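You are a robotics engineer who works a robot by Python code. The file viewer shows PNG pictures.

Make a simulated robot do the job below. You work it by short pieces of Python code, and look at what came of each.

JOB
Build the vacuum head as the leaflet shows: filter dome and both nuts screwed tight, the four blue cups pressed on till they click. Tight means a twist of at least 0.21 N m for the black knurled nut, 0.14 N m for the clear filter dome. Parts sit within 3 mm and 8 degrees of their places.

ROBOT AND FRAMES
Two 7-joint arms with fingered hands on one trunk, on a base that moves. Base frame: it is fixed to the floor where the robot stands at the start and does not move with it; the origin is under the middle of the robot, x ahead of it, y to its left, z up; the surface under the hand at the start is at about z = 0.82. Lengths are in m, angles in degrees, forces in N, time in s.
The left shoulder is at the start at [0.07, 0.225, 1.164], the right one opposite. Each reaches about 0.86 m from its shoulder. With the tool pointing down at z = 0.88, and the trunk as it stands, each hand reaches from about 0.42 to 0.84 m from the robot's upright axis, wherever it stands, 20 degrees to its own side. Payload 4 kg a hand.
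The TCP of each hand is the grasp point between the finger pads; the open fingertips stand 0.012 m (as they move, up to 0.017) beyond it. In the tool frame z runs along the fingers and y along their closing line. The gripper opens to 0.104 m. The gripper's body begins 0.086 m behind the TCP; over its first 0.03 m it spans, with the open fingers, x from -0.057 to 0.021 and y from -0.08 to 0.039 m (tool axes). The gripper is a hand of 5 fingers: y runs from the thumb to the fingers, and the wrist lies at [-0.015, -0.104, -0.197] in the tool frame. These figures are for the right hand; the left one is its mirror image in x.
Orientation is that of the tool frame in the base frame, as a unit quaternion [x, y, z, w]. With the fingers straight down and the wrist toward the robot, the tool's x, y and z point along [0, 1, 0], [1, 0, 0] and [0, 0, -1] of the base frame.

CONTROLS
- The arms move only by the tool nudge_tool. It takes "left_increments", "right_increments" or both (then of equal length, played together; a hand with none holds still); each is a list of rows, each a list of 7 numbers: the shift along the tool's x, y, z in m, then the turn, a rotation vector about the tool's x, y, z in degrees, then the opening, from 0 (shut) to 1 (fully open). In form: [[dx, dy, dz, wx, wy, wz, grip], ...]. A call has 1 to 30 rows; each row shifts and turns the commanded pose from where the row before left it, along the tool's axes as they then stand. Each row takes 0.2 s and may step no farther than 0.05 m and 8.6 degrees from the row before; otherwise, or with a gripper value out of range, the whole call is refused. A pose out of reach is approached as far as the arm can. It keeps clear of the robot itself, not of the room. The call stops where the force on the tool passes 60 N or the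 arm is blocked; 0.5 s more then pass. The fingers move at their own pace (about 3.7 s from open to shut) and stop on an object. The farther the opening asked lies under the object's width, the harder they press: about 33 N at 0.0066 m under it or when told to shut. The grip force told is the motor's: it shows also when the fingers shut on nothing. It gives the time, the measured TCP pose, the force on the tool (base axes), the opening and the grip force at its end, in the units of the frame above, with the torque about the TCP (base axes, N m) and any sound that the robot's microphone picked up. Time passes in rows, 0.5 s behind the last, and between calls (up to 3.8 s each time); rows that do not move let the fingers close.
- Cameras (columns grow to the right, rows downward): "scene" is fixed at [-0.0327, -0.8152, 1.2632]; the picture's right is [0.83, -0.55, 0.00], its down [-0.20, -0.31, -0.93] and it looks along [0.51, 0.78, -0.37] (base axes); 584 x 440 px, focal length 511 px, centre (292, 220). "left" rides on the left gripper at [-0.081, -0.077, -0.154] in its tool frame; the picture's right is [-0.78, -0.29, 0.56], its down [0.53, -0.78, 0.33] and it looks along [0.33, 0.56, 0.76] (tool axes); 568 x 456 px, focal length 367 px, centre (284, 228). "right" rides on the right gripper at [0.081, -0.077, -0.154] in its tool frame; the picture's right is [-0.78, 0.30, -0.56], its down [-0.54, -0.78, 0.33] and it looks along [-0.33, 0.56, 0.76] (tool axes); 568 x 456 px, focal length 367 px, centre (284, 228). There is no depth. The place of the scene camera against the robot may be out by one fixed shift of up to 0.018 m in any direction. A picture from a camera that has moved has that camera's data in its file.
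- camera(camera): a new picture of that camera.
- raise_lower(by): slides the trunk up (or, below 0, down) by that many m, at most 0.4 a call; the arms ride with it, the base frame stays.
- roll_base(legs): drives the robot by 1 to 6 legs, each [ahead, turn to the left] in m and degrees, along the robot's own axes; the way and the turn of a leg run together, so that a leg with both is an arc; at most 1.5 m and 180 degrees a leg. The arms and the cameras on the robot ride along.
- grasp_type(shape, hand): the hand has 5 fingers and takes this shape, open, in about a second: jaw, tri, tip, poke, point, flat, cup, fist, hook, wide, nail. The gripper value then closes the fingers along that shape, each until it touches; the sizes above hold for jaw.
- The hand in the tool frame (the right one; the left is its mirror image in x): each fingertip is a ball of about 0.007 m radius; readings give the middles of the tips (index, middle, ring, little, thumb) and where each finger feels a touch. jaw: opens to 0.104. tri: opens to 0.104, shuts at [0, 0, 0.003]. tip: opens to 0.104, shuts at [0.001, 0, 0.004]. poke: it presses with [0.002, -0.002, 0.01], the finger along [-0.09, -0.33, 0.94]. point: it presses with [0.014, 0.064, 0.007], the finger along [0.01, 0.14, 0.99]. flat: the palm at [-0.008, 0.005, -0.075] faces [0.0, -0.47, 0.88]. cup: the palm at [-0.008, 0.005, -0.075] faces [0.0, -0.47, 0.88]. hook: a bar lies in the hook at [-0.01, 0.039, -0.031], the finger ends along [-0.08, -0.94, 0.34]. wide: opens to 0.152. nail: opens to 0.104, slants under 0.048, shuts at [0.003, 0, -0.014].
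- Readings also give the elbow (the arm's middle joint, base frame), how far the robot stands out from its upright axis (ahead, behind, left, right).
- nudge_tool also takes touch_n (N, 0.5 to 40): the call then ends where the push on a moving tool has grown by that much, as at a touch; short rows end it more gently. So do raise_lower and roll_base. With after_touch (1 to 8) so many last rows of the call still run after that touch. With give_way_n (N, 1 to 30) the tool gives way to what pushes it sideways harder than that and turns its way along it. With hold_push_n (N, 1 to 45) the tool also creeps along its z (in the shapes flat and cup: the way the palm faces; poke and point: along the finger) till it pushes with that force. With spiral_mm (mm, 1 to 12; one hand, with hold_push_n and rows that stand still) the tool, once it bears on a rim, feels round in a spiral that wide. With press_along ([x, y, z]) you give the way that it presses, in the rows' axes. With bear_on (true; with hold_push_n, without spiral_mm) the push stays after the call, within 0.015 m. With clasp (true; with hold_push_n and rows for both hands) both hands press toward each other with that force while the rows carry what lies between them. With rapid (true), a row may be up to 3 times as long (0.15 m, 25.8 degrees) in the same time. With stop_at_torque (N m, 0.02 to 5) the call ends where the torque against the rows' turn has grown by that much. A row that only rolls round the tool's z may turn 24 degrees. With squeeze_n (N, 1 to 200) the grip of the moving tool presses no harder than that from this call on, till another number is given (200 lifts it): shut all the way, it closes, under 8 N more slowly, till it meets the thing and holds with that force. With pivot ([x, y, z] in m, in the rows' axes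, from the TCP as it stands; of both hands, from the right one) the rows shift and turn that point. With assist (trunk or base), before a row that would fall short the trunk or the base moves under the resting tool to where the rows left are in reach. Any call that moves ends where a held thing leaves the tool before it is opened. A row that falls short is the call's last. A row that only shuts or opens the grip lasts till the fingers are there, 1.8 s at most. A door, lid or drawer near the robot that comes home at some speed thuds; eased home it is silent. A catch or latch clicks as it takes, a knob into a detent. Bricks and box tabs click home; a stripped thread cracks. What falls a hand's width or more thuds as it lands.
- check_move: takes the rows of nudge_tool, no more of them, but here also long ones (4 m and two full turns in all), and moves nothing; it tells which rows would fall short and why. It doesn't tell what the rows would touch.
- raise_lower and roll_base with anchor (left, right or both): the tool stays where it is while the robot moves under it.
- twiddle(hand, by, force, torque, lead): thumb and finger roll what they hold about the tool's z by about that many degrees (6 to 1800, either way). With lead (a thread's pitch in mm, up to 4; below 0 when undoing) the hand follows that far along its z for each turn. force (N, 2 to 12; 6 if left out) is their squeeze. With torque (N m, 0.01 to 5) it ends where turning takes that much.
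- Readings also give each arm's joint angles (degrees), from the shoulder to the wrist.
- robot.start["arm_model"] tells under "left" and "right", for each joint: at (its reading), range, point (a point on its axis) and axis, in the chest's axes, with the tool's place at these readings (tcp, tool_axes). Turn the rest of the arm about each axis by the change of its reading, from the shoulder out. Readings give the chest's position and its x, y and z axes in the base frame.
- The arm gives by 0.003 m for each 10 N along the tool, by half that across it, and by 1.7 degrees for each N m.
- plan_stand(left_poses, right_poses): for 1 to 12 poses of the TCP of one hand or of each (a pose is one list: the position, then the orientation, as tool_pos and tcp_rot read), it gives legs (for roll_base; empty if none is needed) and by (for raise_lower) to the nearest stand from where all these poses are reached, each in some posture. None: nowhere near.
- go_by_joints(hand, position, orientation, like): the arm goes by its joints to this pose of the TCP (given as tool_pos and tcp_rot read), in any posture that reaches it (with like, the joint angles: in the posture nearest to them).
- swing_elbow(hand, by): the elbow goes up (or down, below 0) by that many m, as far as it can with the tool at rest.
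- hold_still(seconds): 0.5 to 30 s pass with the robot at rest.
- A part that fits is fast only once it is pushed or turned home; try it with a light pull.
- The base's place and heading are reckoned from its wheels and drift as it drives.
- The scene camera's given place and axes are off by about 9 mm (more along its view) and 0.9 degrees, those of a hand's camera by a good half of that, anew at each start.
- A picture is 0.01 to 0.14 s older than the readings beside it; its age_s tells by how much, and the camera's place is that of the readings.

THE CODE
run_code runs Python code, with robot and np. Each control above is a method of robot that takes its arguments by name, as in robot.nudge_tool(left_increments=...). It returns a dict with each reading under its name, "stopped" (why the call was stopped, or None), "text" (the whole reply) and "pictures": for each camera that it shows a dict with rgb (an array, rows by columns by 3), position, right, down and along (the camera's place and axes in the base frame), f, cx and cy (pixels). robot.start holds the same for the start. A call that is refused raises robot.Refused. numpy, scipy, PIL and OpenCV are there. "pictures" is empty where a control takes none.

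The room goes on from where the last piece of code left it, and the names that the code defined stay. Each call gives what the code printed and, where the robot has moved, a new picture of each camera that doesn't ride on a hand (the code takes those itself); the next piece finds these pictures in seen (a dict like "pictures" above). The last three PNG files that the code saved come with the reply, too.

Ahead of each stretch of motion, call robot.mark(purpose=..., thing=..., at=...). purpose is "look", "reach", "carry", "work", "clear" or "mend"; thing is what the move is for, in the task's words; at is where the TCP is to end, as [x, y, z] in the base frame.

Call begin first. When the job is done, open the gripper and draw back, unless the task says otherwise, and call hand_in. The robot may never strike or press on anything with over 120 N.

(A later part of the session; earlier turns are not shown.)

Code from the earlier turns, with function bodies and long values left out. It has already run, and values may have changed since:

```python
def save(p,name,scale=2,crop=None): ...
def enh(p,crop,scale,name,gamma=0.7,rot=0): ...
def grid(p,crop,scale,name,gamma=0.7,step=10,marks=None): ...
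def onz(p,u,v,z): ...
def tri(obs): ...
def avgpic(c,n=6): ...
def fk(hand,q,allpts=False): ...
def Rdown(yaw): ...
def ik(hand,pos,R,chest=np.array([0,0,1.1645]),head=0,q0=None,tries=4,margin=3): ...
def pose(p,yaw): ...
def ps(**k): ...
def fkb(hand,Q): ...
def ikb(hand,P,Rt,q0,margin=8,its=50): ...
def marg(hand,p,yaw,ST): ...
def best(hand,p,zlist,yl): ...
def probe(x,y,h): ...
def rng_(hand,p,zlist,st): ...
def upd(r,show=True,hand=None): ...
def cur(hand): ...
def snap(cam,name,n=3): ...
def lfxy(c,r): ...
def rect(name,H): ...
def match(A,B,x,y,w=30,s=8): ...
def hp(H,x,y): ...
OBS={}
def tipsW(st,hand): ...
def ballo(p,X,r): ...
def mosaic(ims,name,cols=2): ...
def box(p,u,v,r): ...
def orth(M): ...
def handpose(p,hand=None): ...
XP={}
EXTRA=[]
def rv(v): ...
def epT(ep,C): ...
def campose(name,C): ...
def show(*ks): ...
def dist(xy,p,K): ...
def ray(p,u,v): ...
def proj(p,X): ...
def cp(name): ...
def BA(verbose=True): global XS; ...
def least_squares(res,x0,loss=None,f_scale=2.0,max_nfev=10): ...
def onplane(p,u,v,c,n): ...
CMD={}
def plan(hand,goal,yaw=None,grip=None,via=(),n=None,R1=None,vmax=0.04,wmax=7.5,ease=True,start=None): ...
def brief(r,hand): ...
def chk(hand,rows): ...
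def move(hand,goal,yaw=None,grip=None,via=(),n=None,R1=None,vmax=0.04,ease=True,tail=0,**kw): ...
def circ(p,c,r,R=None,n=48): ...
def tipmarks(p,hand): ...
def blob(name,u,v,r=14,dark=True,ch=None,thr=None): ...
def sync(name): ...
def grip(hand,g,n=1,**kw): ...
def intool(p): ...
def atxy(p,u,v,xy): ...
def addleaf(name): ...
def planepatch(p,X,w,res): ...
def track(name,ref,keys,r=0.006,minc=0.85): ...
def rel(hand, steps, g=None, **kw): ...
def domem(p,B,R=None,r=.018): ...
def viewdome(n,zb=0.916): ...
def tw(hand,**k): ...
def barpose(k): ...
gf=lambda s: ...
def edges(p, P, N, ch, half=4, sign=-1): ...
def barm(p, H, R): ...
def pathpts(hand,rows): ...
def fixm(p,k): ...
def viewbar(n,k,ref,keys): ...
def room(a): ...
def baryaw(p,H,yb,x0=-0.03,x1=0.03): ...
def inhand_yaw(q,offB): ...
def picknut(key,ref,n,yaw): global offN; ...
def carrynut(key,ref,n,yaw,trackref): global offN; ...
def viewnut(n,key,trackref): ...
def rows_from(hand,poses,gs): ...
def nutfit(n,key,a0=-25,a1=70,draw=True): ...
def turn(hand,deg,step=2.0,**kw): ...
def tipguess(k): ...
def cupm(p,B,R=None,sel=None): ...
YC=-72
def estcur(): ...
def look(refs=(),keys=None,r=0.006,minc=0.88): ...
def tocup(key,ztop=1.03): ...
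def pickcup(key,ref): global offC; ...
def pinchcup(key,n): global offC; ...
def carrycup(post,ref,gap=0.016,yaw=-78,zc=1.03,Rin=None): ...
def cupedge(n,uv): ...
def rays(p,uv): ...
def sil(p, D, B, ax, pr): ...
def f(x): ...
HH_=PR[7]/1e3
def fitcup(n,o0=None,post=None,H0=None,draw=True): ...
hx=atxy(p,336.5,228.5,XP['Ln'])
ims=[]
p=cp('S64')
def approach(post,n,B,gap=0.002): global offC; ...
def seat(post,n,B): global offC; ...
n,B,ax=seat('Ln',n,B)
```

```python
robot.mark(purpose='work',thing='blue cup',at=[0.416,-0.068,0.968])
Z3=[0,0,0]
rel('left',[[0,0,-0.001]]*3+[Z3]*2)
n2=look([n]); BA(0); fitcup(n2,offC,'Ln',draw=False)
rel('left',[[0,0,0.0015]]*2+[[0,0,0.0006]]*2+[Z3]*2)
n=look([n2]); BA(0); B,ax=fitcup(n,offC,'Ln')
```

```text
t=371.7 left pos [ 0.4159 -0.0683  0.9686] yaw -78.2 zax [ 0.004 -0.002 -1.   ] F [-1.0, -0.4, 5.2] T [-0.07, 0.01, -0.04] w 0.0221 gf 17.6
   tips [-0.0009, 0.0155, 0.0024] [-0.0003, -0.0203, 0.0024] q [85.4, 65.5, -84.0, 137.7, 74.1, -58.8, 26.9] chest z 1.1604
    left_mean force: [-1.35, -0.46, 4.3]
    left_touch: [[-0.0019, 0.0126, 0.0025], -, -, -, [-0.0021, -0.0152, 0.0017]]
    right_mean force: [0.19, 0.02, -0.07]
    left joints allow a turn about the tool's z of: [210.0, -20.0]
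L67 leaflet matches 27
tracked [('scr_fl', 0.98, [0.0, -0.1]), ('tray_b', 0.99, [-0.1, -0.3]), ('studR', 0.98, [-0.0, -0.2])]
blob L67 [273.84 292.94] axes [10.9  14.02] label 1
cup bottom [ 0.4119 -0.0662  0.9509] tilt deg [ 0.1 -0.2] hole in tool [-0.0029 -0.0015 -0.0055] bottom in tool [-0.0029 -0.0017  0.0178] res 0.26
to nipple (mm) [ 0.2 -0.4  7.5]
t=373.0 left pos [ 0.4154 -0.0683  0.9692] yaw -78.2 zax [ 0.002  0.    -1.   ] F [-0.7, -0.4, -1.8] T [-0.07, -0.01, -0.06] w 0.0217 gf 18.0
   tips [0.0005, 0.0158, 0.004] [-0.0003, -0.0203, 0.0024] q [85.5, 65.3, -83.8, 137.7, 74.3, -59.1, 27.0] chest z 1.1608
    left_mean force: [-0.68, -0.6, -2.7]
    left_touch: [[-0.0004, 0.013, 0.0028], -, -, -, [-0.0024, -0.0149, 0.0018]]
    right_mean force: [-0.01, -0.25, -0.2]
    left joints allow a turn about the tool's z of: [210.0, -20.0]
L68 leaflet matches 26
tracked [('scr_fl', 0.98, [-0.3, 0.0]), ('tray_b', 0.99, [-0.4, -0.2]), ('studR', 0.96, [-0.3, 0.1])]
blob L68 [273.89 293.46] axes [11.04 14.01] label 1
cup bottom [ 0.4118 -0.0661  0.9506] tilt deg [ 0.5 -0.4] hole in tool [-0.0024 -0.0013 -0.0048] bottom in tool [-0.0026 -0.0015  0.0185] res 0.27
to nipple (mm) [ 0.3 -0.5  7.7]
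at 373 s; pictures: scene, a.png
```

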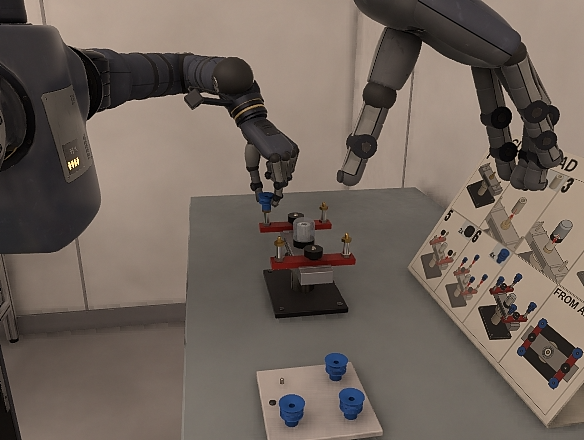

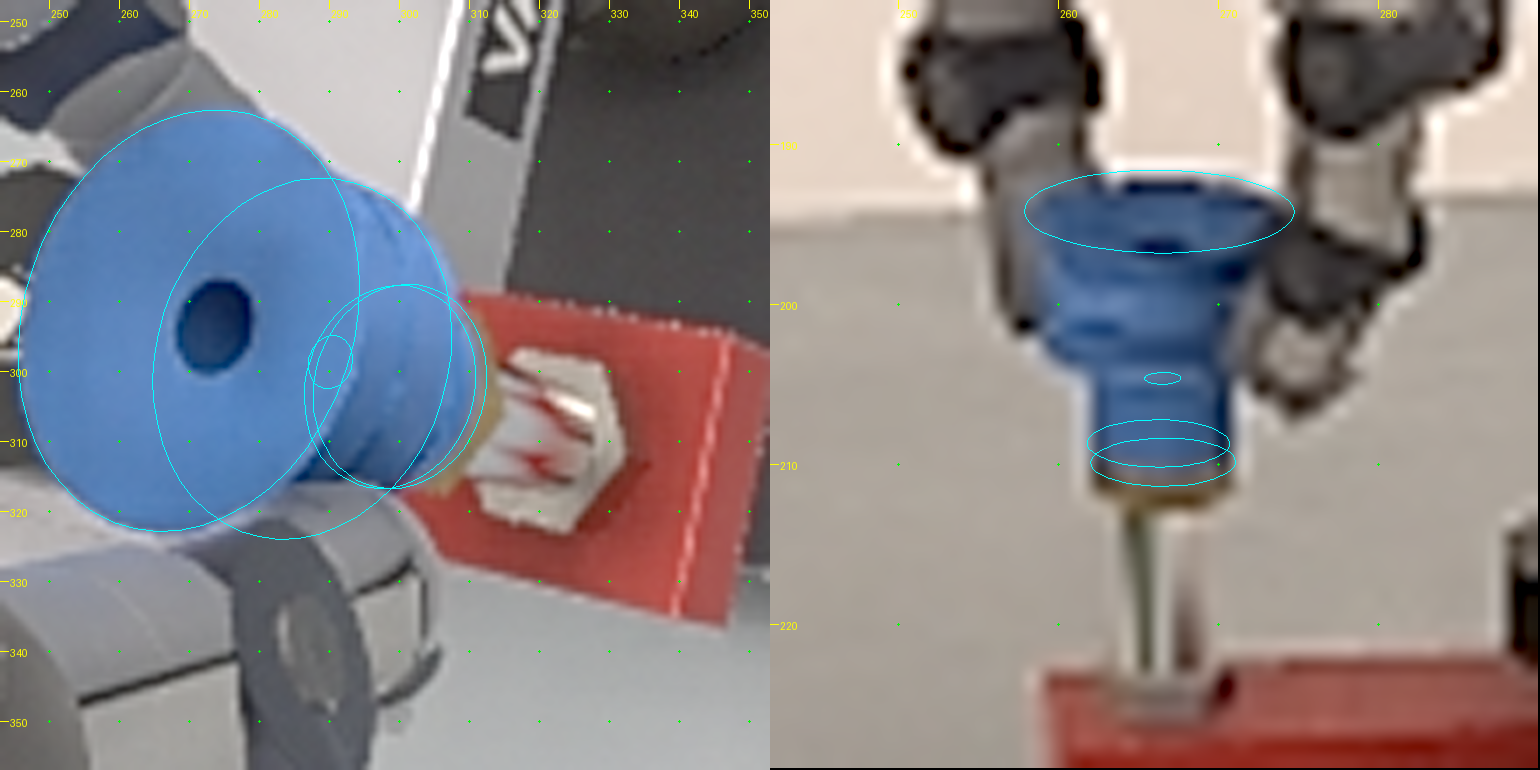

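```python
robot.mark(purpose='clear',thing='blue cup',at=[0.415,-0.068,1.02])
grip('left',0.44)
pin=np.array([-0.0008,-0.0012,0])
def downcup(key,ref):
    sync(ref); g=XP[key]-Rdown(YC)@pin; g[2]=XP[key][2]-0.0035
    move('left',g,YC,vmax=0.011)
    n=look([ref]); p=cp(n); OBS[key][n]=blob(n,*proj(p,XP[key]),13,ch=[0,0,1]); BA(0); p=cp(n); o=p['R'].T@(XP[key]-p['t']); print('hole in tool',o); return n,o
n=tocup('cup_bl',1.07)
```

```text
t=374.5 left pos [ 0.4148 -0.0675  0.9702] yaw -78.3 zax [ 0.002  0.002 -1.   ] F [1.1, 0.4, -0.4] T [-0.02, -0.01, 0.01] w 0.0461 gf 0.0
   tips [0.0001, 0.0307, 0.0044] [0.0006, -0.0305, 0.003] q [85.6, 65.3, -83.7, 137.7, 74.5, -59.2, 27.0] chest z 1.1608
    left_mean force: [-0.16, -0.08, -1.0]
    right_mean force: [0.02, -0.04, -0.29]
    left joints allow a turn about the tool's z of: [210.0, -20.0]
14 every row is in reach
[[-0.051, 0.077, 0.983], [-0.051, 0.076, 1.01], [-0.048, 0.059, 1.043], [-0.043, 0.021, 1.049], [-0.037, -0.018, 1.046], [-0.031, -0.056, 1.039], [-0.026, -0.094, 1.029], [-0.02, -0.131, 1.018], [-0.015, -0.168, 1.003], [-0.01, -0.201, 0.983], [-0.007, -0.225, 0.952]]
t=378.0 left pos [ 0.324  -0.3819  0.8775] yaw -72.6 zax [ 0.001 -0.004 -1.   ] F [0.6, 0.5, 0.7] T [-0.01, 0.01, -0.02] w 0.0462 gf 0.1
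   tips [0.0001, 0.0307, 0.0044] [0.0006, -0.0305, 0.003] q [81.4, 1.4, -96.2, 93.1, 50.0, -61.4, 58.4] chest z 1.1604
    left joints allow a turn about the tool's z of: [110.0, -70.0]
   off goal (mm) [-2.1 -1.9  1.5]
L69 leaflet matches 0
tracked [('cup_bl', 0.98, [-0.3, -0.3]), ('cup_fr', 0.97, [0.1, -0.1]), ('cup_br', 0.97, [-0.1, -0.1])]
blob L69 [303.12 308.04] axes [10.4  12.54] label 1
L69 [ 0.3261 -0.3816  0.8777] hole in tool [-0.0004 -0.0027  0.0259]
at 378 s; pictures: scene, b.png, a.png
```

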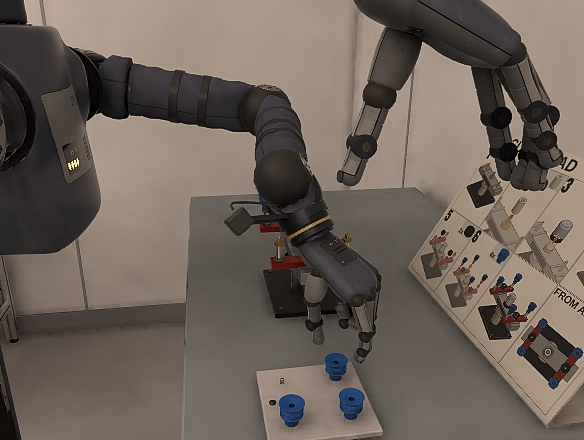

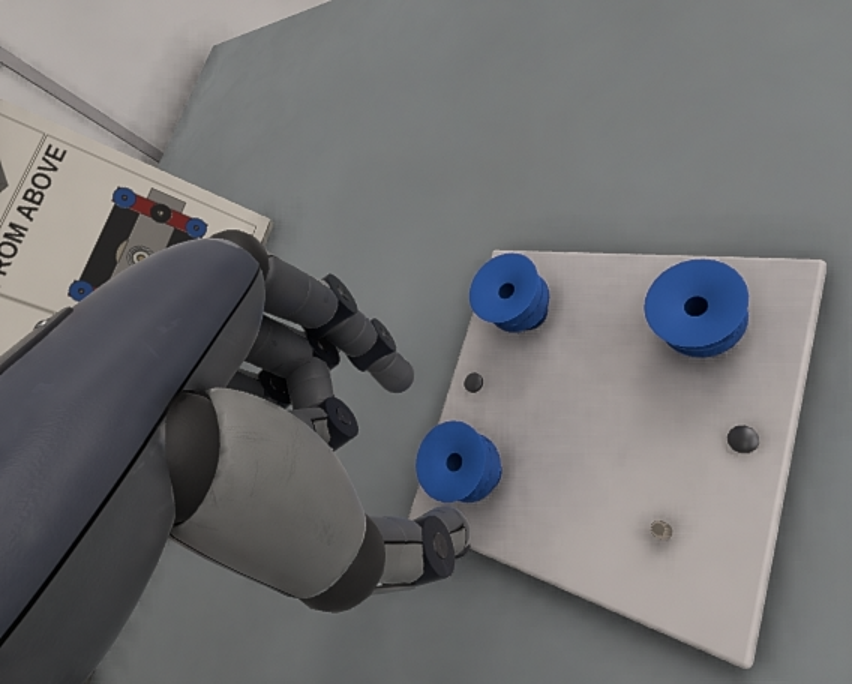

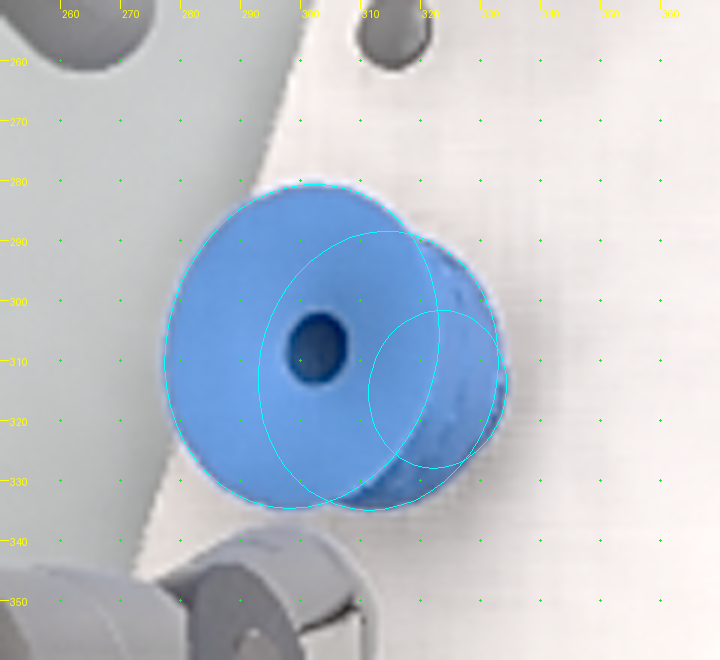

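```python
pin=np.array([-0.0002,-0.0012,0])
n,o=downcup('cup_bl',n)
if np.abs(o-pin-[0,0,-0.0032]).max()<0.0035: n=pinchcup('cup_bl',n)
# far nipple of the left bar: opposite the near one, on the scene camera's ray
u_=XP['studL']-XP['Ln']; u_[2]=0; u_/=np.linalg.norm(u_); Lf=XP['Ln']+0.104*u_; print(Lf,atxy(cp('S64'),323.7,202.0,Lf),np.linalg.norm(XP['Rn']-XP['Rf']))
```

```text
cmd - est (mm) [-0.   1.5 -1.7] rot [0.19 0.02 0.23]
t=379.1 left pos [ 0.3251 -0.3794  0.8467] yaw -72.1 zax [ 0.    -0.002 -1.   ] F [-0.2, -0.4, -0.1] T [0.01, -0.01, -0.01] w 0.0462 gf 0.0
   tips [0.0001, 0.0307, 0.0044] [0.0006, -0.0305, 0.003] q [78.9, 1.2, -98.9, 91.7, 46.5, -59.2, 60.3] chest z 1.1612
    left joints allow a turn about the tool's z of: [100.0, -70.0]
   off goal (mm) [-0.4  0.9 -1.6]
L70 leaflet matches 2
tracked [('cup_bl', 0.98, [-0.1, 0.5]), ('cup_fr', 0.99, [0.0, 0.6]), ('cup_br', 0.99, [0.0, 0.6])]
blob L70 [272.71 293.89] axes [10.64 14.07] label 1
hole in tool [-0.0014 -0.0009 -0.0042]
t=381.2 left pos [ 0.3253 -0.3792  0.8469] yaw -72.1 zax [ 0.    -0.002 -1.   ] F [1.0, -0.8, 0.6] T [-0.01, 0.01, -0.01] w 0.022 gf 18.2
   tips [0.0004, 0.0176, 0.0038] [-0.0007, -0.0194, 0.0032] q [78.9, 1.2, -98.9, 91.8, 46.5, -59.2, 60.3] chest z 1.1612
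    left_mean force: [-0.05, 0.2, -0.24]
    left_touch: [[-0.0007, 0.0127, 0.0031], -, -, -, [-0.0004, -0.0136, 0.0021]]
    right_mean force: [-0.07, -0.12, 0.17]
    left joints allow a turn about the tool's z of: [100.0, -70.0]
L71 leaflet matches 2
tracked [('cup_fr', 0.99, [0.1, 0.4]), ('cup_br', 0.99, [0.1, 0.4])]
blob L71 [272.04 291.68] axes [11.04 14.06] label 1
was [-0.0015 -0.0008 -0.0042] offC [-0.0016  0.0003 -0.0042]
[ 0.5065 -0.1102  0.9583] [ 0.506  -0.1099  0.9588] 0.10387314897918719
at 381 s; pictures: scene, a.png
```

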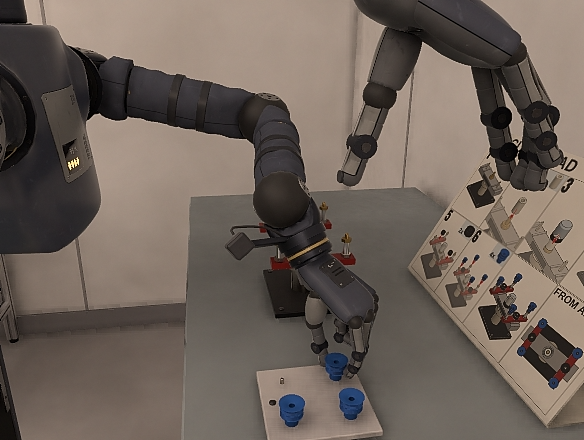

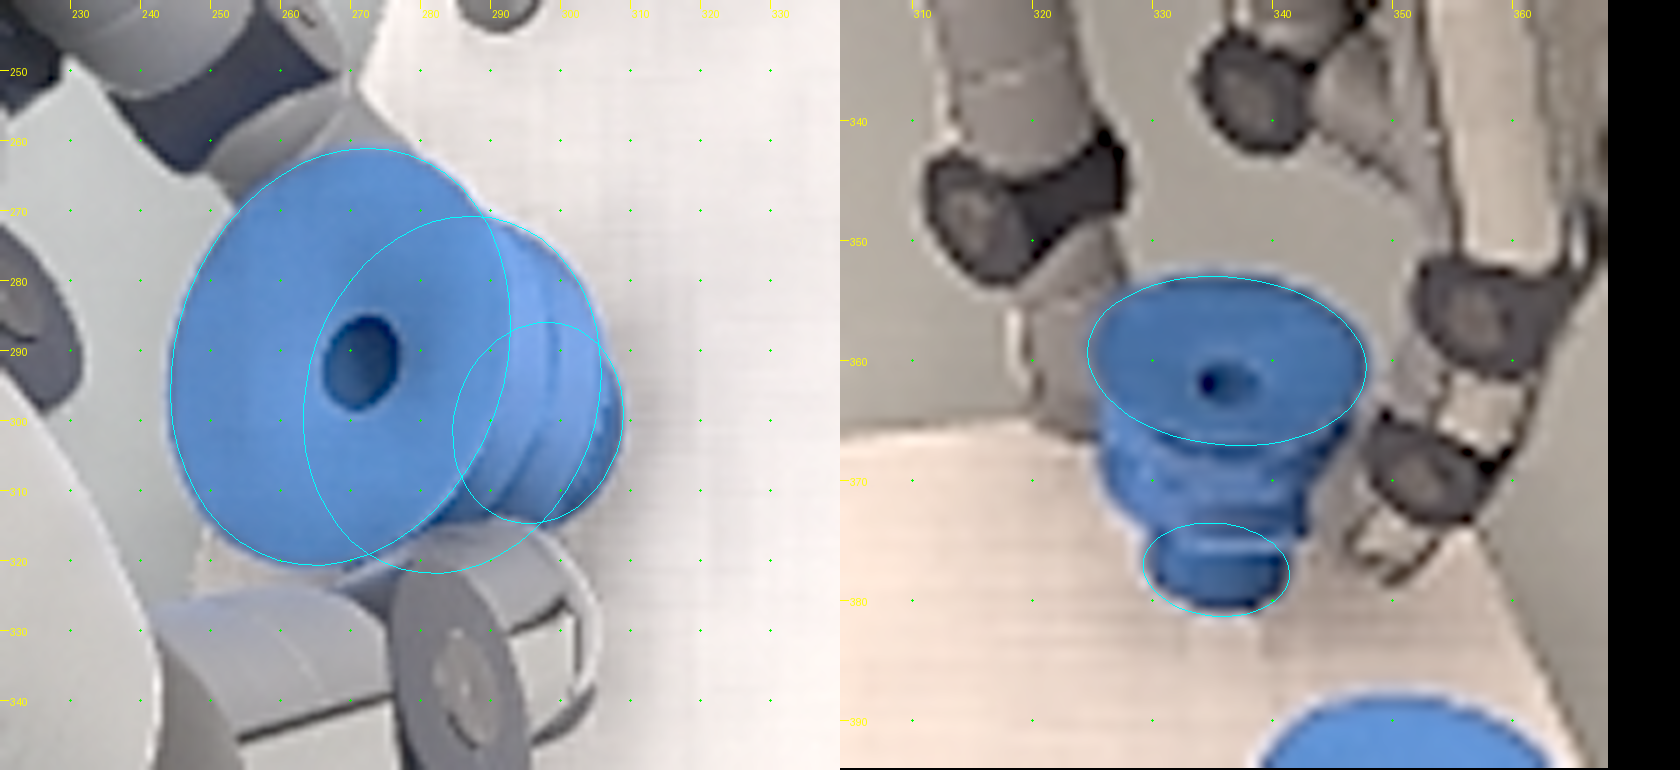

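```python
XP['Lf']=np.array([0.5063,-0.1101,0.9583])
n=carrycup('Lf',n,gap=0.012)
B,ax=fitcup(n,offC,'Lf')
p=cp(n); grid(p,box(p,*proj(p,XP['Lf']-[0,0,.015]),22),16,'c.png',gamma=1.1,step=5,marks=[proj(p,XP['Lf']-[0,0,.0084]),circ(p,XP['Lf']-[0,0,.0084],.008)]);
```

```text
cmd - est (mm) None rot None
15 every row is in reach
[[-0.003, -0.245, 0.86], [-0.003, -0.245, 0.885], [-0.003, -0.242, 0.922], [-0.001, -0.23, 0.957], [0.003, -0.208, 0.986], [0.008, -0.179, 1.008], [0.014, -0.145, 1.022], [0.02, -0.109, 1.03], [0.026, -0.073, 1.035], [0.033, -0.037, 1.038], [0.039, -0.0, 1.039], [0.045, 0.036, 1.037], [0.051, 0.07, 1.025], [0.052, 0.076, 1.002], [0.052, 0.076, 0.989]]
t=384.8 left pos [ 0.5071 -0.1101  0.9886] yaw -78.3 zax [ 0.  0. -1.] F [-0.4, 0.8, -0.4] T [-0.02, 0.0, 0.01] w 0.022 gf 17.7
   tips [0.0004, 0.0176, 0.0038] [-0.0007, -0.0194, 0.0032] q [85.7, 56.9, -80.4, 116.5, 83.7, -60.0, 11.4] chest z 1.1618
    left_touch: [[-0.001, 0.0124, 0.0033], -, -, -, [-0.0008, -0.0145, 0.0018]]
    left joints allow a turn about the tool's z of: [180.0, -180.0]
   off goal (mm) [-0.7 -0.6 -0.8]
L72 leaflet matches 28
tracked [('scr_fl', 0.97, [0.7, 0.4]), ('tray_b', 0.96, [0.7, 0.4]), ('studR', 0.92, [0.7, 0.3])]
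L72 est [ 0.5071 -0.1083  0.9886] to nipple [ 0.0007 -0.0012 -0.0112]
blob L72 [271.95 291.64] axes [10.96 13.91] label 1
cup bottom [ 0.5051 -0.1081  0.9706] tilt deg [ 0.1 -0.9] hole in tool [-0.0019 -0.0002 -0.0052] bottom in tool [-0.0019 -0.0006  0.018 ] res 0.14
to nipple (mm) [  1.2  -2.  -12.3]
at 385 s; pictures: scene, b.png, a.png, c.png
```

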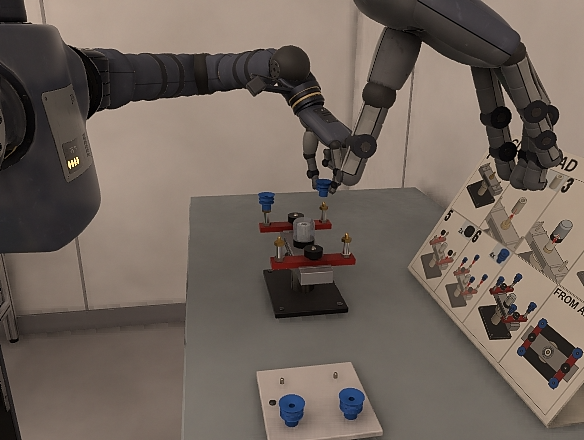

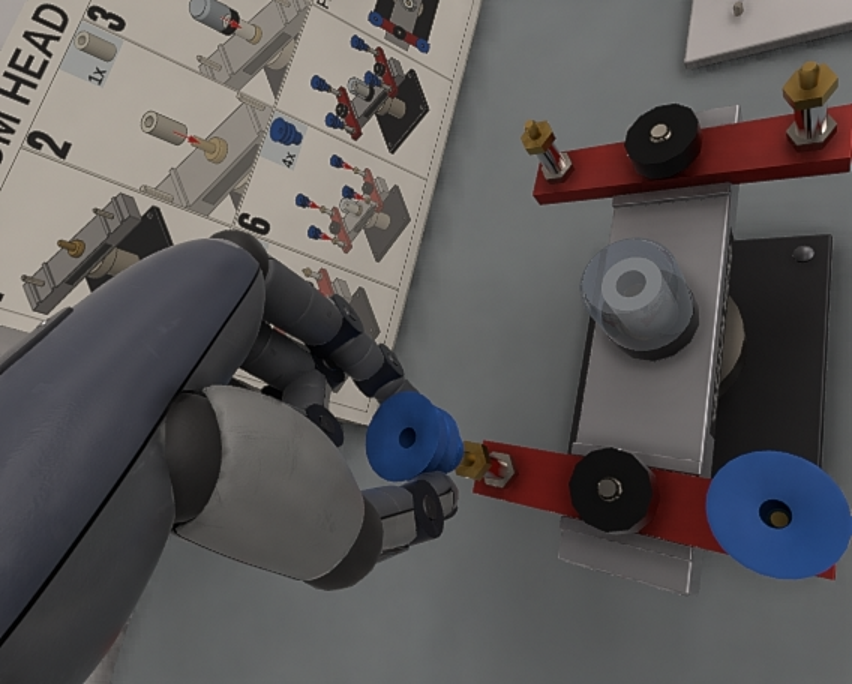

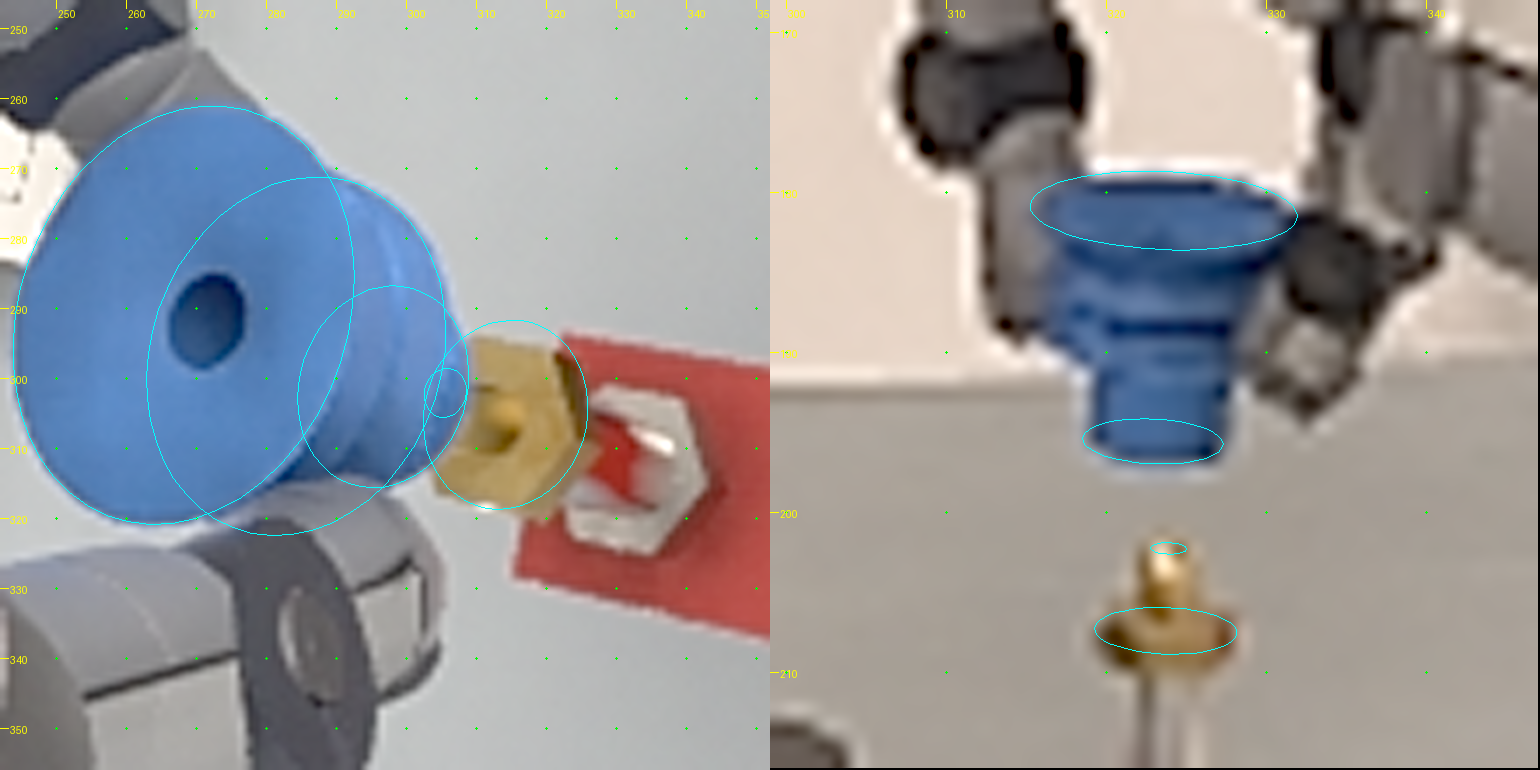

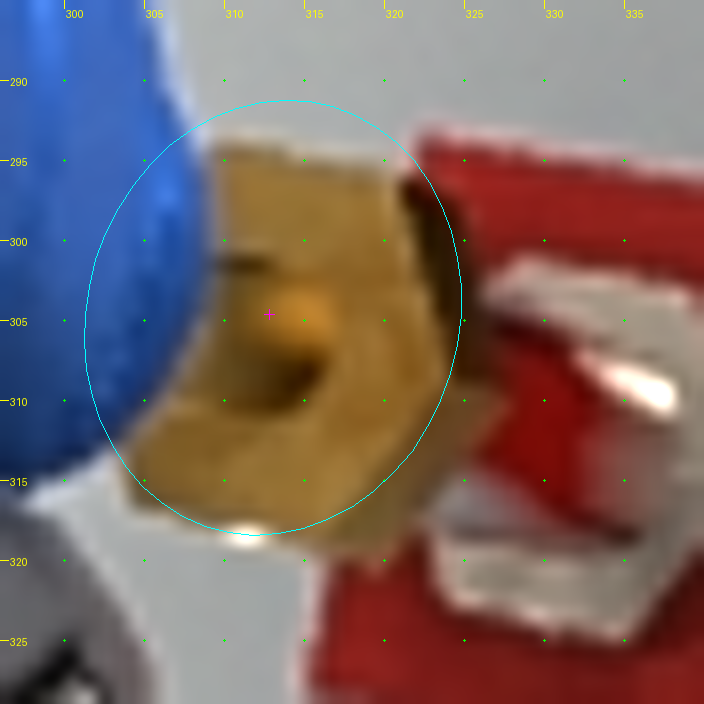

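```python
X=onz(cp(n),312.5,306.2,0.9499); XP['Lf'][:2]=X[:2]; print(XP['Lf'],XP['Lf']-B)
n,B,ax=approach('Lf',n,B)
if np.linalg.norm((XP['Lf']-B)[:2])<0.0025 and np.degrees(np.linalg.norm(ax[:2]))<4:
    robot.mark(purpose='work',thing='blue cup',at=[float(XP['Lf'][0]),float(XP['Lf'][1]),0.968])
    n,B,ax=seat('Lf',n,B)
```

```text
[ 0.5067 -0.1093  0.9583] [ 0.0016 -0.0012 -0.0123]
cmd - est (mm) [ 0.7 -1.2  0.8] rot [-0.04 -0.04 -0.08]
t=385.8 left pos [ 0.5103 -0.1126  0.9797] yaw -78.2 zax [ 0.  0. -1.] F [-0.8, -0.4, -0.4] T [-0.01, 0.03, 0.02] w 0.022 gf 17.7
   tips [0.0004, 0.0176, 0.0038] [-0.0007, -0.0194, 0.0032] q [87.1, 56.7, -83.2, 116.0, 83.6, -58.2, 11.5] chest z 1.1585
    left_touch: [[-0.0013, 0.0132, 0.0029], -, -, -, [-0.0012, -0.0145, 0.0023]]
    left joints allow a turn about the tool's z of: [180.0, -180.0]
L73 leaflet matches 31
tracked [('scr_fl', 0.99, [-0.4, -0.3]), ('tray_b', 0.99, [-0.5, -0.4]), ('studR', 0.96, [-0.3, -0.6])]
blob L73 [271.97 291.62] axes [10.97 13.89] label 1
cup bottom [ 0.5071 -0.1104  0.9615] tilt deg [ 0.3 -0.8] hole in tool [-0.0019 -0.0002 -0.0053] bottom in tool [-0.002  -0.0006  0.018 ] res 0.15
to nipple (mm) [-0.5  1.1 -3.2]
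cmd - est (mm) None rot None
t=389.2 left pos [ 0.5094 -0.1115  0.9693] yaw -78.2 zax [ 0.  0. -1.] F [-0.7, 1.1, -0.2] T [-0.07, 0.0, -0.02] w 0.0217 gf 17.9
   tips [0.0004, 0.0176, 0.0038] [0.0007, -0.0188, 0.0031] q [85.8, 56.9, -83.7, 116.4, 82.1, -57.1, 11.8] chest z 1.1585
    left_touch: [[-0.0007, 0.0133, 0.0027], -, -, -, [0.0005, -0.0135, 0.0017]]
    left joints allow a turn about the tool's z of: [180.0, -150.0]
    heard: snap
    stopped in row 14 (left hand): the force on the tool changed by as much as was asked; the commanded pose now lies on the row's line, as far along as the tool got
   STOPPED: stopped in row 14 (left hand): the force on the tool changed by as much as was asked; the commanded pose now lies on the row's line, as far along as the tool got
L74 leaflet matches 29
tracked [('scr_fl', 0.99, [1.2, 0.2]), ('tray_b', 0.99, [1.2, 0.2]), ('studR', 0.95, [1.1, 0.2])]
blob L74 [271.29 292.94] axes [10.84 13.78] label 1
cup bottom [ 0.5066 -0.1095  0.9504] tilt deg [0.3 0. ] hole in tool [-0.0014 -0.0007 -0.0054] bottom in tool [-0.0015 -0.0008  0.0179] res 0.17
to nipple (mm) [0.1 0.2 7.9]
at 389 s; pictures: scene, a.png
```

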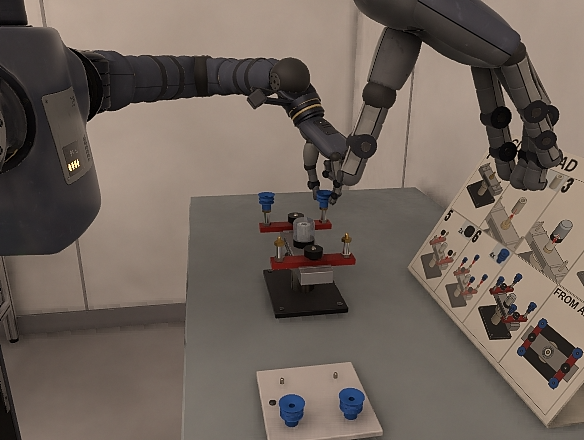

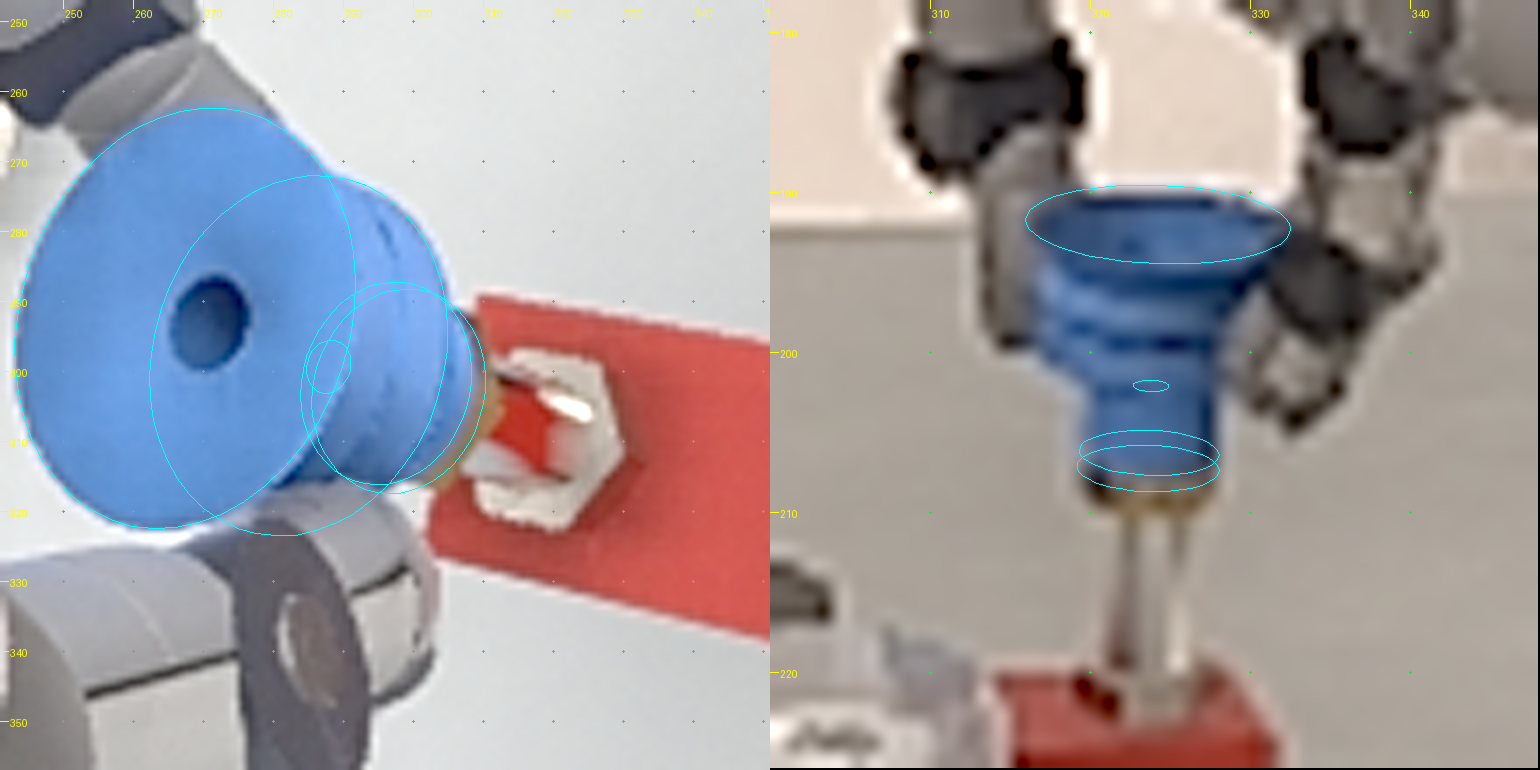

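```python
def pull(post,n):
    r=rel('left',[[0,0,0.0007]]*2+[Z3]*2); n2=look([n]); BA(0); B,ax=fitcup(n2,offC,post,draw=False)
    return n2,(r['left_mean force'][2]<-1.0 and B[2]<0.9513)
n,ok=pull('Lf',n); print(ok)
if ok:
    robot.mark(purpose='clear',thing='blue cup',at=[0.508,-0.11,1.02]); grip('left',0.44)
    n=tocup('cup_fr',1.07)
```

```text
t=390.1 left pos [ 0.5094 -0.1115  0.9696] yaw -78.2 zax [ 0.  0. -1.] F [0.7, 1.7, -3.5] T [-0.03, -0.02, -0.01] w 0.0212 gf 18.0
   tips [0.0004, 0.0176, 0.0038] [0.0007, -0.0188, 0.0031] q [85.8, 56.9, -83.6, 116.4, 82.1, -57.2, 11.8] chest z 1.1584
    left_mean force: [-0.2, 1.41, -3.68]
    left_touch: [[-0.0007, 0.0133, 0.0031], -, -, -, [-0.0002, -0.0136, 0.0026]]
    right_mean force: [0.2, -0.27, -0.57]
    left joints allow a turn about the tool's z of: [180.0, -150.0]
L75 leaflet matches 29
tracked [('scr_fl', 1.0, [1.0, 0.0]), ('tray_b', 0.99, [1.2, 0.2]), ('studR', 0.98, [1.0, 0.0])]
blob L75 [271.69 293.16] axes [10.96 13.9 ] label 1
cup bottom [ 0.5065 -0.1094  0.9505] tilt deg [0.3 0. ] hole in tool [-0.0014 -0.0009 -0.0051] bottom in tool [-0.0015 -0.0009  0.0182] res 0.18
to nipple (mm) [0.2 0.1 7.8]
True
t=392.5 left pos [ 0.5094 -0.1117  0.9695] yaw -78.2 zax [ 0.  0. -1.] F [-0.2, -0.5, -0.3] T [0.02, 0.0, 0.01] w 0.0463 gf 0.0
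   tips [0.0009, 0.0305, 0.0043] [-0.0007, -0.0304, 0.0031] q [85.8, 56.9, -83.6, 116.3, 82.1, -57.2, 11.7] chest z 1.1585
    left_mean force: [-0.3, 0.27, 0.16]
    right_mean force: [0.01, -0.14, 0.1]
    left joints allow a turn about the tool's z of: [180.0, -150.0]
16 every row is in reach
[[0.054, 0.076, 0.983], [0.053, 0.075, 1.009], [0.048, 0.058, 1.041], [0.036, 0.021, 1.049], [0.024, -0.016, 1.048], [0.012, -0.053, 1.044], [-0.0, -0.09, 1.038], [-0.012, -0.127, 1.03], [-0.024, -0.163, 1.022], [-0.036, -0.199, 1.011], [-0.047, -0.234, 0.998]]
t=396.3 left pos [ 0.2278 -0.4158  0.8768] yaw -72.9 zax [ 0.001  0.004 -1.   ] F [0.0, -1.0, 0.0] T [0.03, 0.01, -0.01] w 0.0461 gf 0.0
   tips [0.0009, 0.0305, 0.0043] [-0.0007, -0.0304, 0.0031] q [74.7, -12.1, -92.4, 89.0, 42.8, -71.7, 62.5] chest z 1.1611
    left joints allow a turn about the tool's z of: [90.0, -20.0]
   off goal (mm) [-5.2 -0.2  0.8]
L76 leaflet matches 0
tracked [('tray_b', 0.93, [-0.3, -0.4]), ('cup_fr', 0.97, [-0.3, -0.4])]
blob L76 [295.93 305.25] axes [10.2  12.41] label 1
L76 [ 0.23   -0.4154  0.8761] hole in tool [0.0025 0.0001 0.0242]
at 396 s; pictures: scene, b.png, a.png
```

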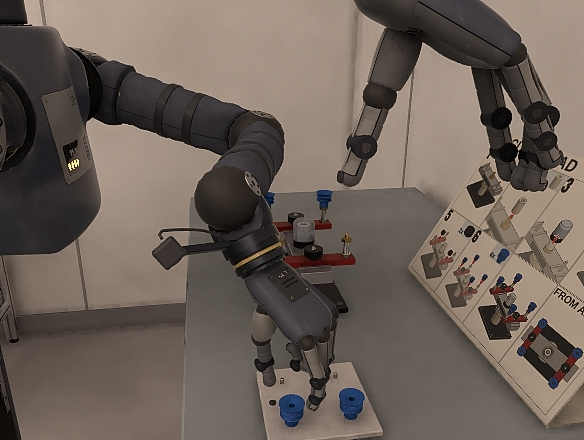

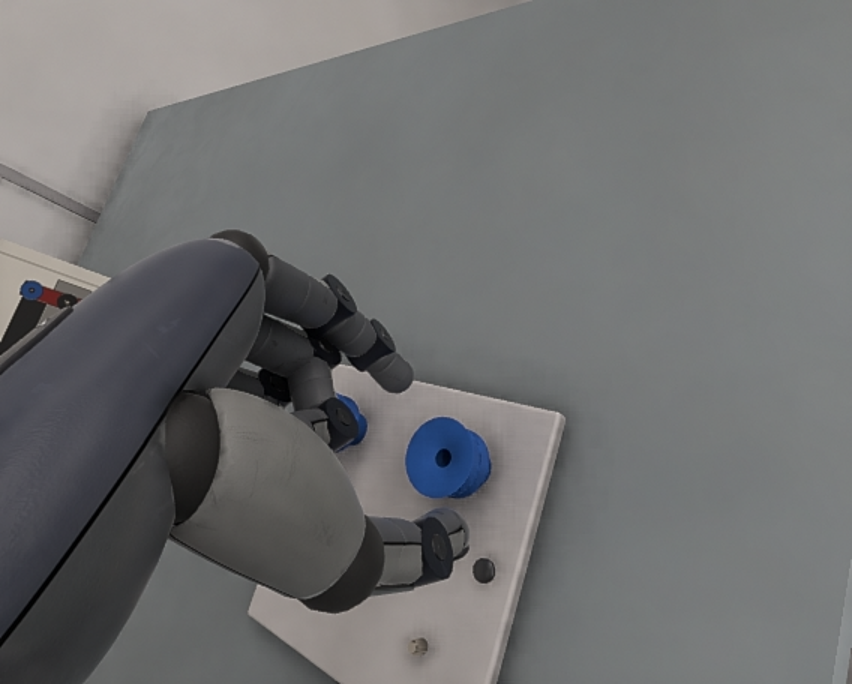

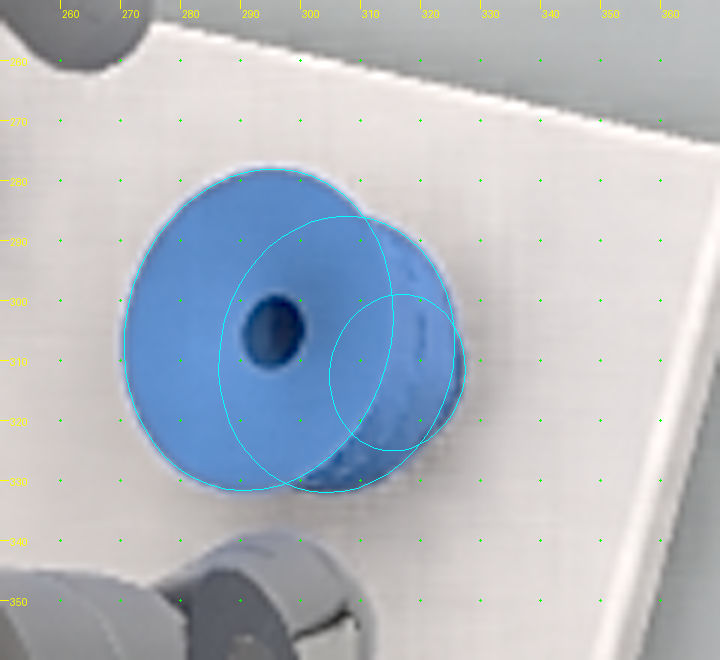

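```python
def downcup(key,ref):
    sync(ref); p0=CMD['left'][0]; g=XP[key]-Rdown(YC)@pin; g=p0+0.6*(g-p0); g[2]=XP[key][2]-0.0033
    move('left',g,YC,vmax=0.011)
    n=look([ref]); p=cp(n); OBS[key][n]=blob(n,*proj(p,XP[key]),13,ch=[0,0,1]); BA(0); p=cp(n); o=p['R'].T@(XP[key]-p['t']); print('hole in tool',o); return n,o
n,o=downcup('cup_fr',n)
if np.abs(o-pin-[0,0,-0.0032]).max()<0.0035: n=pinchcup('cup_fr',n)
```

```text
cmd - est (mm) [ 3.  -0.3 -0.1] rot [-0.19  0.07  0.47]
t=397.6 left pos [ 0.2324 -0.4149  0.8487] yaw -72.1 zax [-0.004 -0.001 -1.   ] F [-0.6, 0.6, 0.5] T [-0.01, 0.02, 0.01] w 0.0461 gf 0.2
   tips [0.0009, 0.0305, 0.0043] [-0.0007, -0.0304, 0.0031] q [69.2, -11.7, -92.1, 87.5, 37.9, -71.3, 61.2] chest z 1.1607
    left joints allow a turn about the tool's z of: [90.0, -20.0]
   off goal (mm) [0.6 0.7 0.2]
L77 leaflet matches 0
tracked [('tray_b', 0.99, [-0.3, 0.4]), ('cup_fr', 0.99, [0.0, 0.6])]
blob L77 [272.54 295.17] axes [10.79 14.01] label 1
hole in tool [-0.0009 -0.0011 -0.0036]
t=399.9 left pos [ 0.2329 -0.415   0.8483] yaw -72.1 zax [-0.002  0.002 -1.   ] F [0.1, -0.1, -0.7] T [0.0, 0.0, 0.03] w 0.0217 gf 18.0
   tips [-0.0003, 0.0183, 0.0049] [-0.0002, -0.0183, 0.0035] q [69.3, -11.7, -92.1, 87.4, 37.9, -71.3, 61.1] chest z 1.1607
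    left_mean force: [-0.12, -0.12, 0.05]
    left_touch: [[-0.0002, 0.0142, 0.0033], -, -, -, [-0.0011, -0.0131, 0.0029]]
    right_mean force: [-0.02, -0.01, -0.01]
    left joints allow a turn about the tool's z of: [90.0, -20.0]
L78 leaflet matches 0
tracked [('tray_b', 0.99, [-0.0, 0.4])]
blob L78 [270.97 291.13] axes [10.62 14.1 ] label 1
was [-0.0015 -0.0013 -0.004 ] offC [-0.001   0.0009 -0.004 ]
at 400 s; pictures: scene, a.png
```

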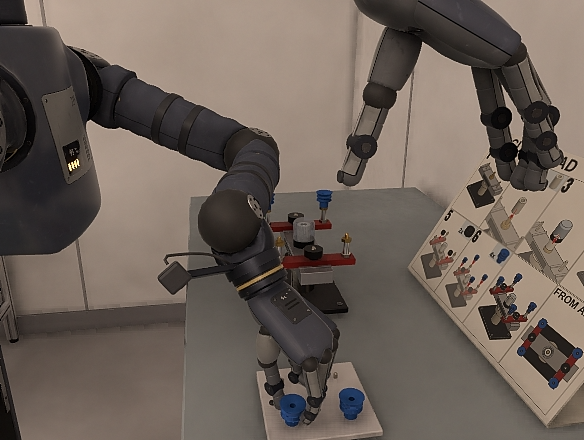

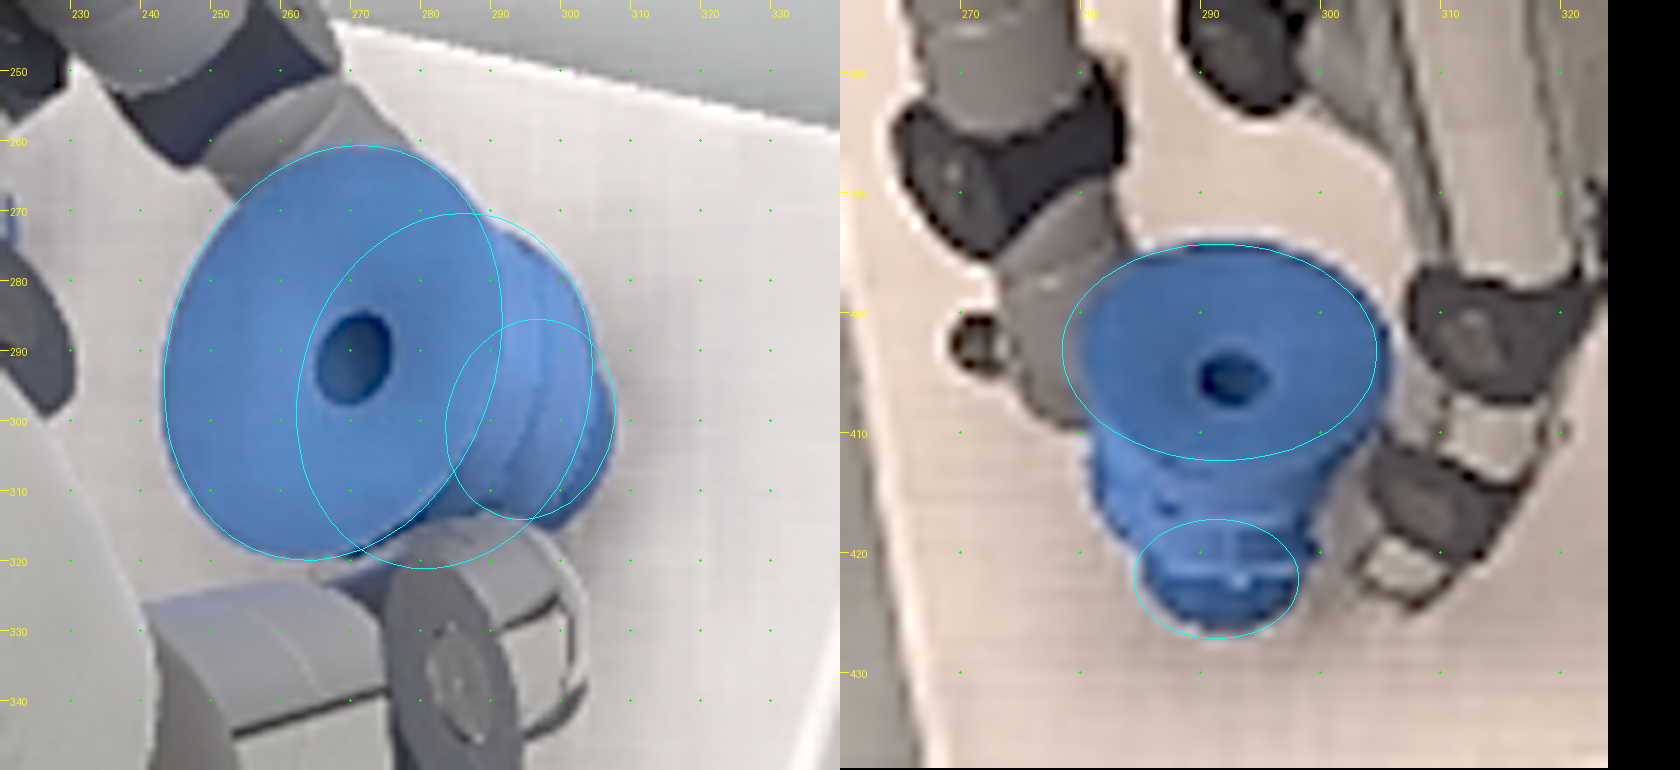

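```python
n=carrycup('Rn',n,gap=0.011,zc=1.01)
B,ax=fitcup(n,offC,'Rn')
def hexview(n,post):
    p=cp(n); grid(p,box(p,*proj(p,XP[post]-[0,0,.015]),22),16,'c.png',gamma=1.1,step=5,marks=[proj(p,XP[post]-[0,0,.0084]),circ(p,XP[post]-[0,0,.0084],.008)])
hexview(n,'Rn')
```

```text
cmd - est (mm) None rot None
12 every row is in reach
[[-0.073, -0.315, 0.861], [-0.073, -0.315, 0.886], [-0.073, -0.313, 0.924], [-0.072, -0.3, 0.96], [-0.07, -0.275, 0.988], [-0.067, -0.24, 1.004], [-0.064, -0.203, 1.013], [-0.06, -0.165, 1.017], [-0.057, -0.127, 1.02], [-0.054, -0.089, 1.018], [-0.053, -0.073, 1.001], [-0.053, -0.073, 0.989]]
t=402.7 left pos [ 0.3513 -0.2033  0.9889] yaw -78.3 zax [ 0.002  0.004 -1.   ] F [0.0, 0.2, -1.1] T [0.02, 0.01, 0.03] w 0.0217 gf 18.5
   tips [-0.0003, 0.0183, 0.0049] [-0.0002, -0.0183, 0.0035] q [89.7, 33.0, -84.1, 128.4, 65.9, -69.6, 50.1] chest z 1.1596
    left_touch: [[0.0005, 0.0145, 0.0027], -, -, -, [-0.0007, -0.0137, 0.0033]]
    left joints allow a turn about the tool's z of: [210.0, -140.0]
   off goal (mm) [-0.6 -1.1  0.3]
L79 leaflet matches 10
tracked [('scr_fl', 0.88, [0.4, -0.2]), ('tray_b', 0.97, [0.0, -0.3])]
L79 est [ 0.3515 -0.2026  0.989 ] to nipple [ 0.0004  0.0004 -0.0114]
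blob L79 [270.88 291.06] axes [10.41 13.84] label 1
cup bottom [ 0.3507 -0.202   0.9703] tilt deg [-0.4 -3.4] hole in tool [-0.0012  0.0006 -0.0046] bottom in tool [-0.0007 -0.0007  0.0186] res 0.19
to nipple (mm) [  0.5  -1.3 -12. ]
at 403 s; pictures: scene, b.png, a.png, c.png
```

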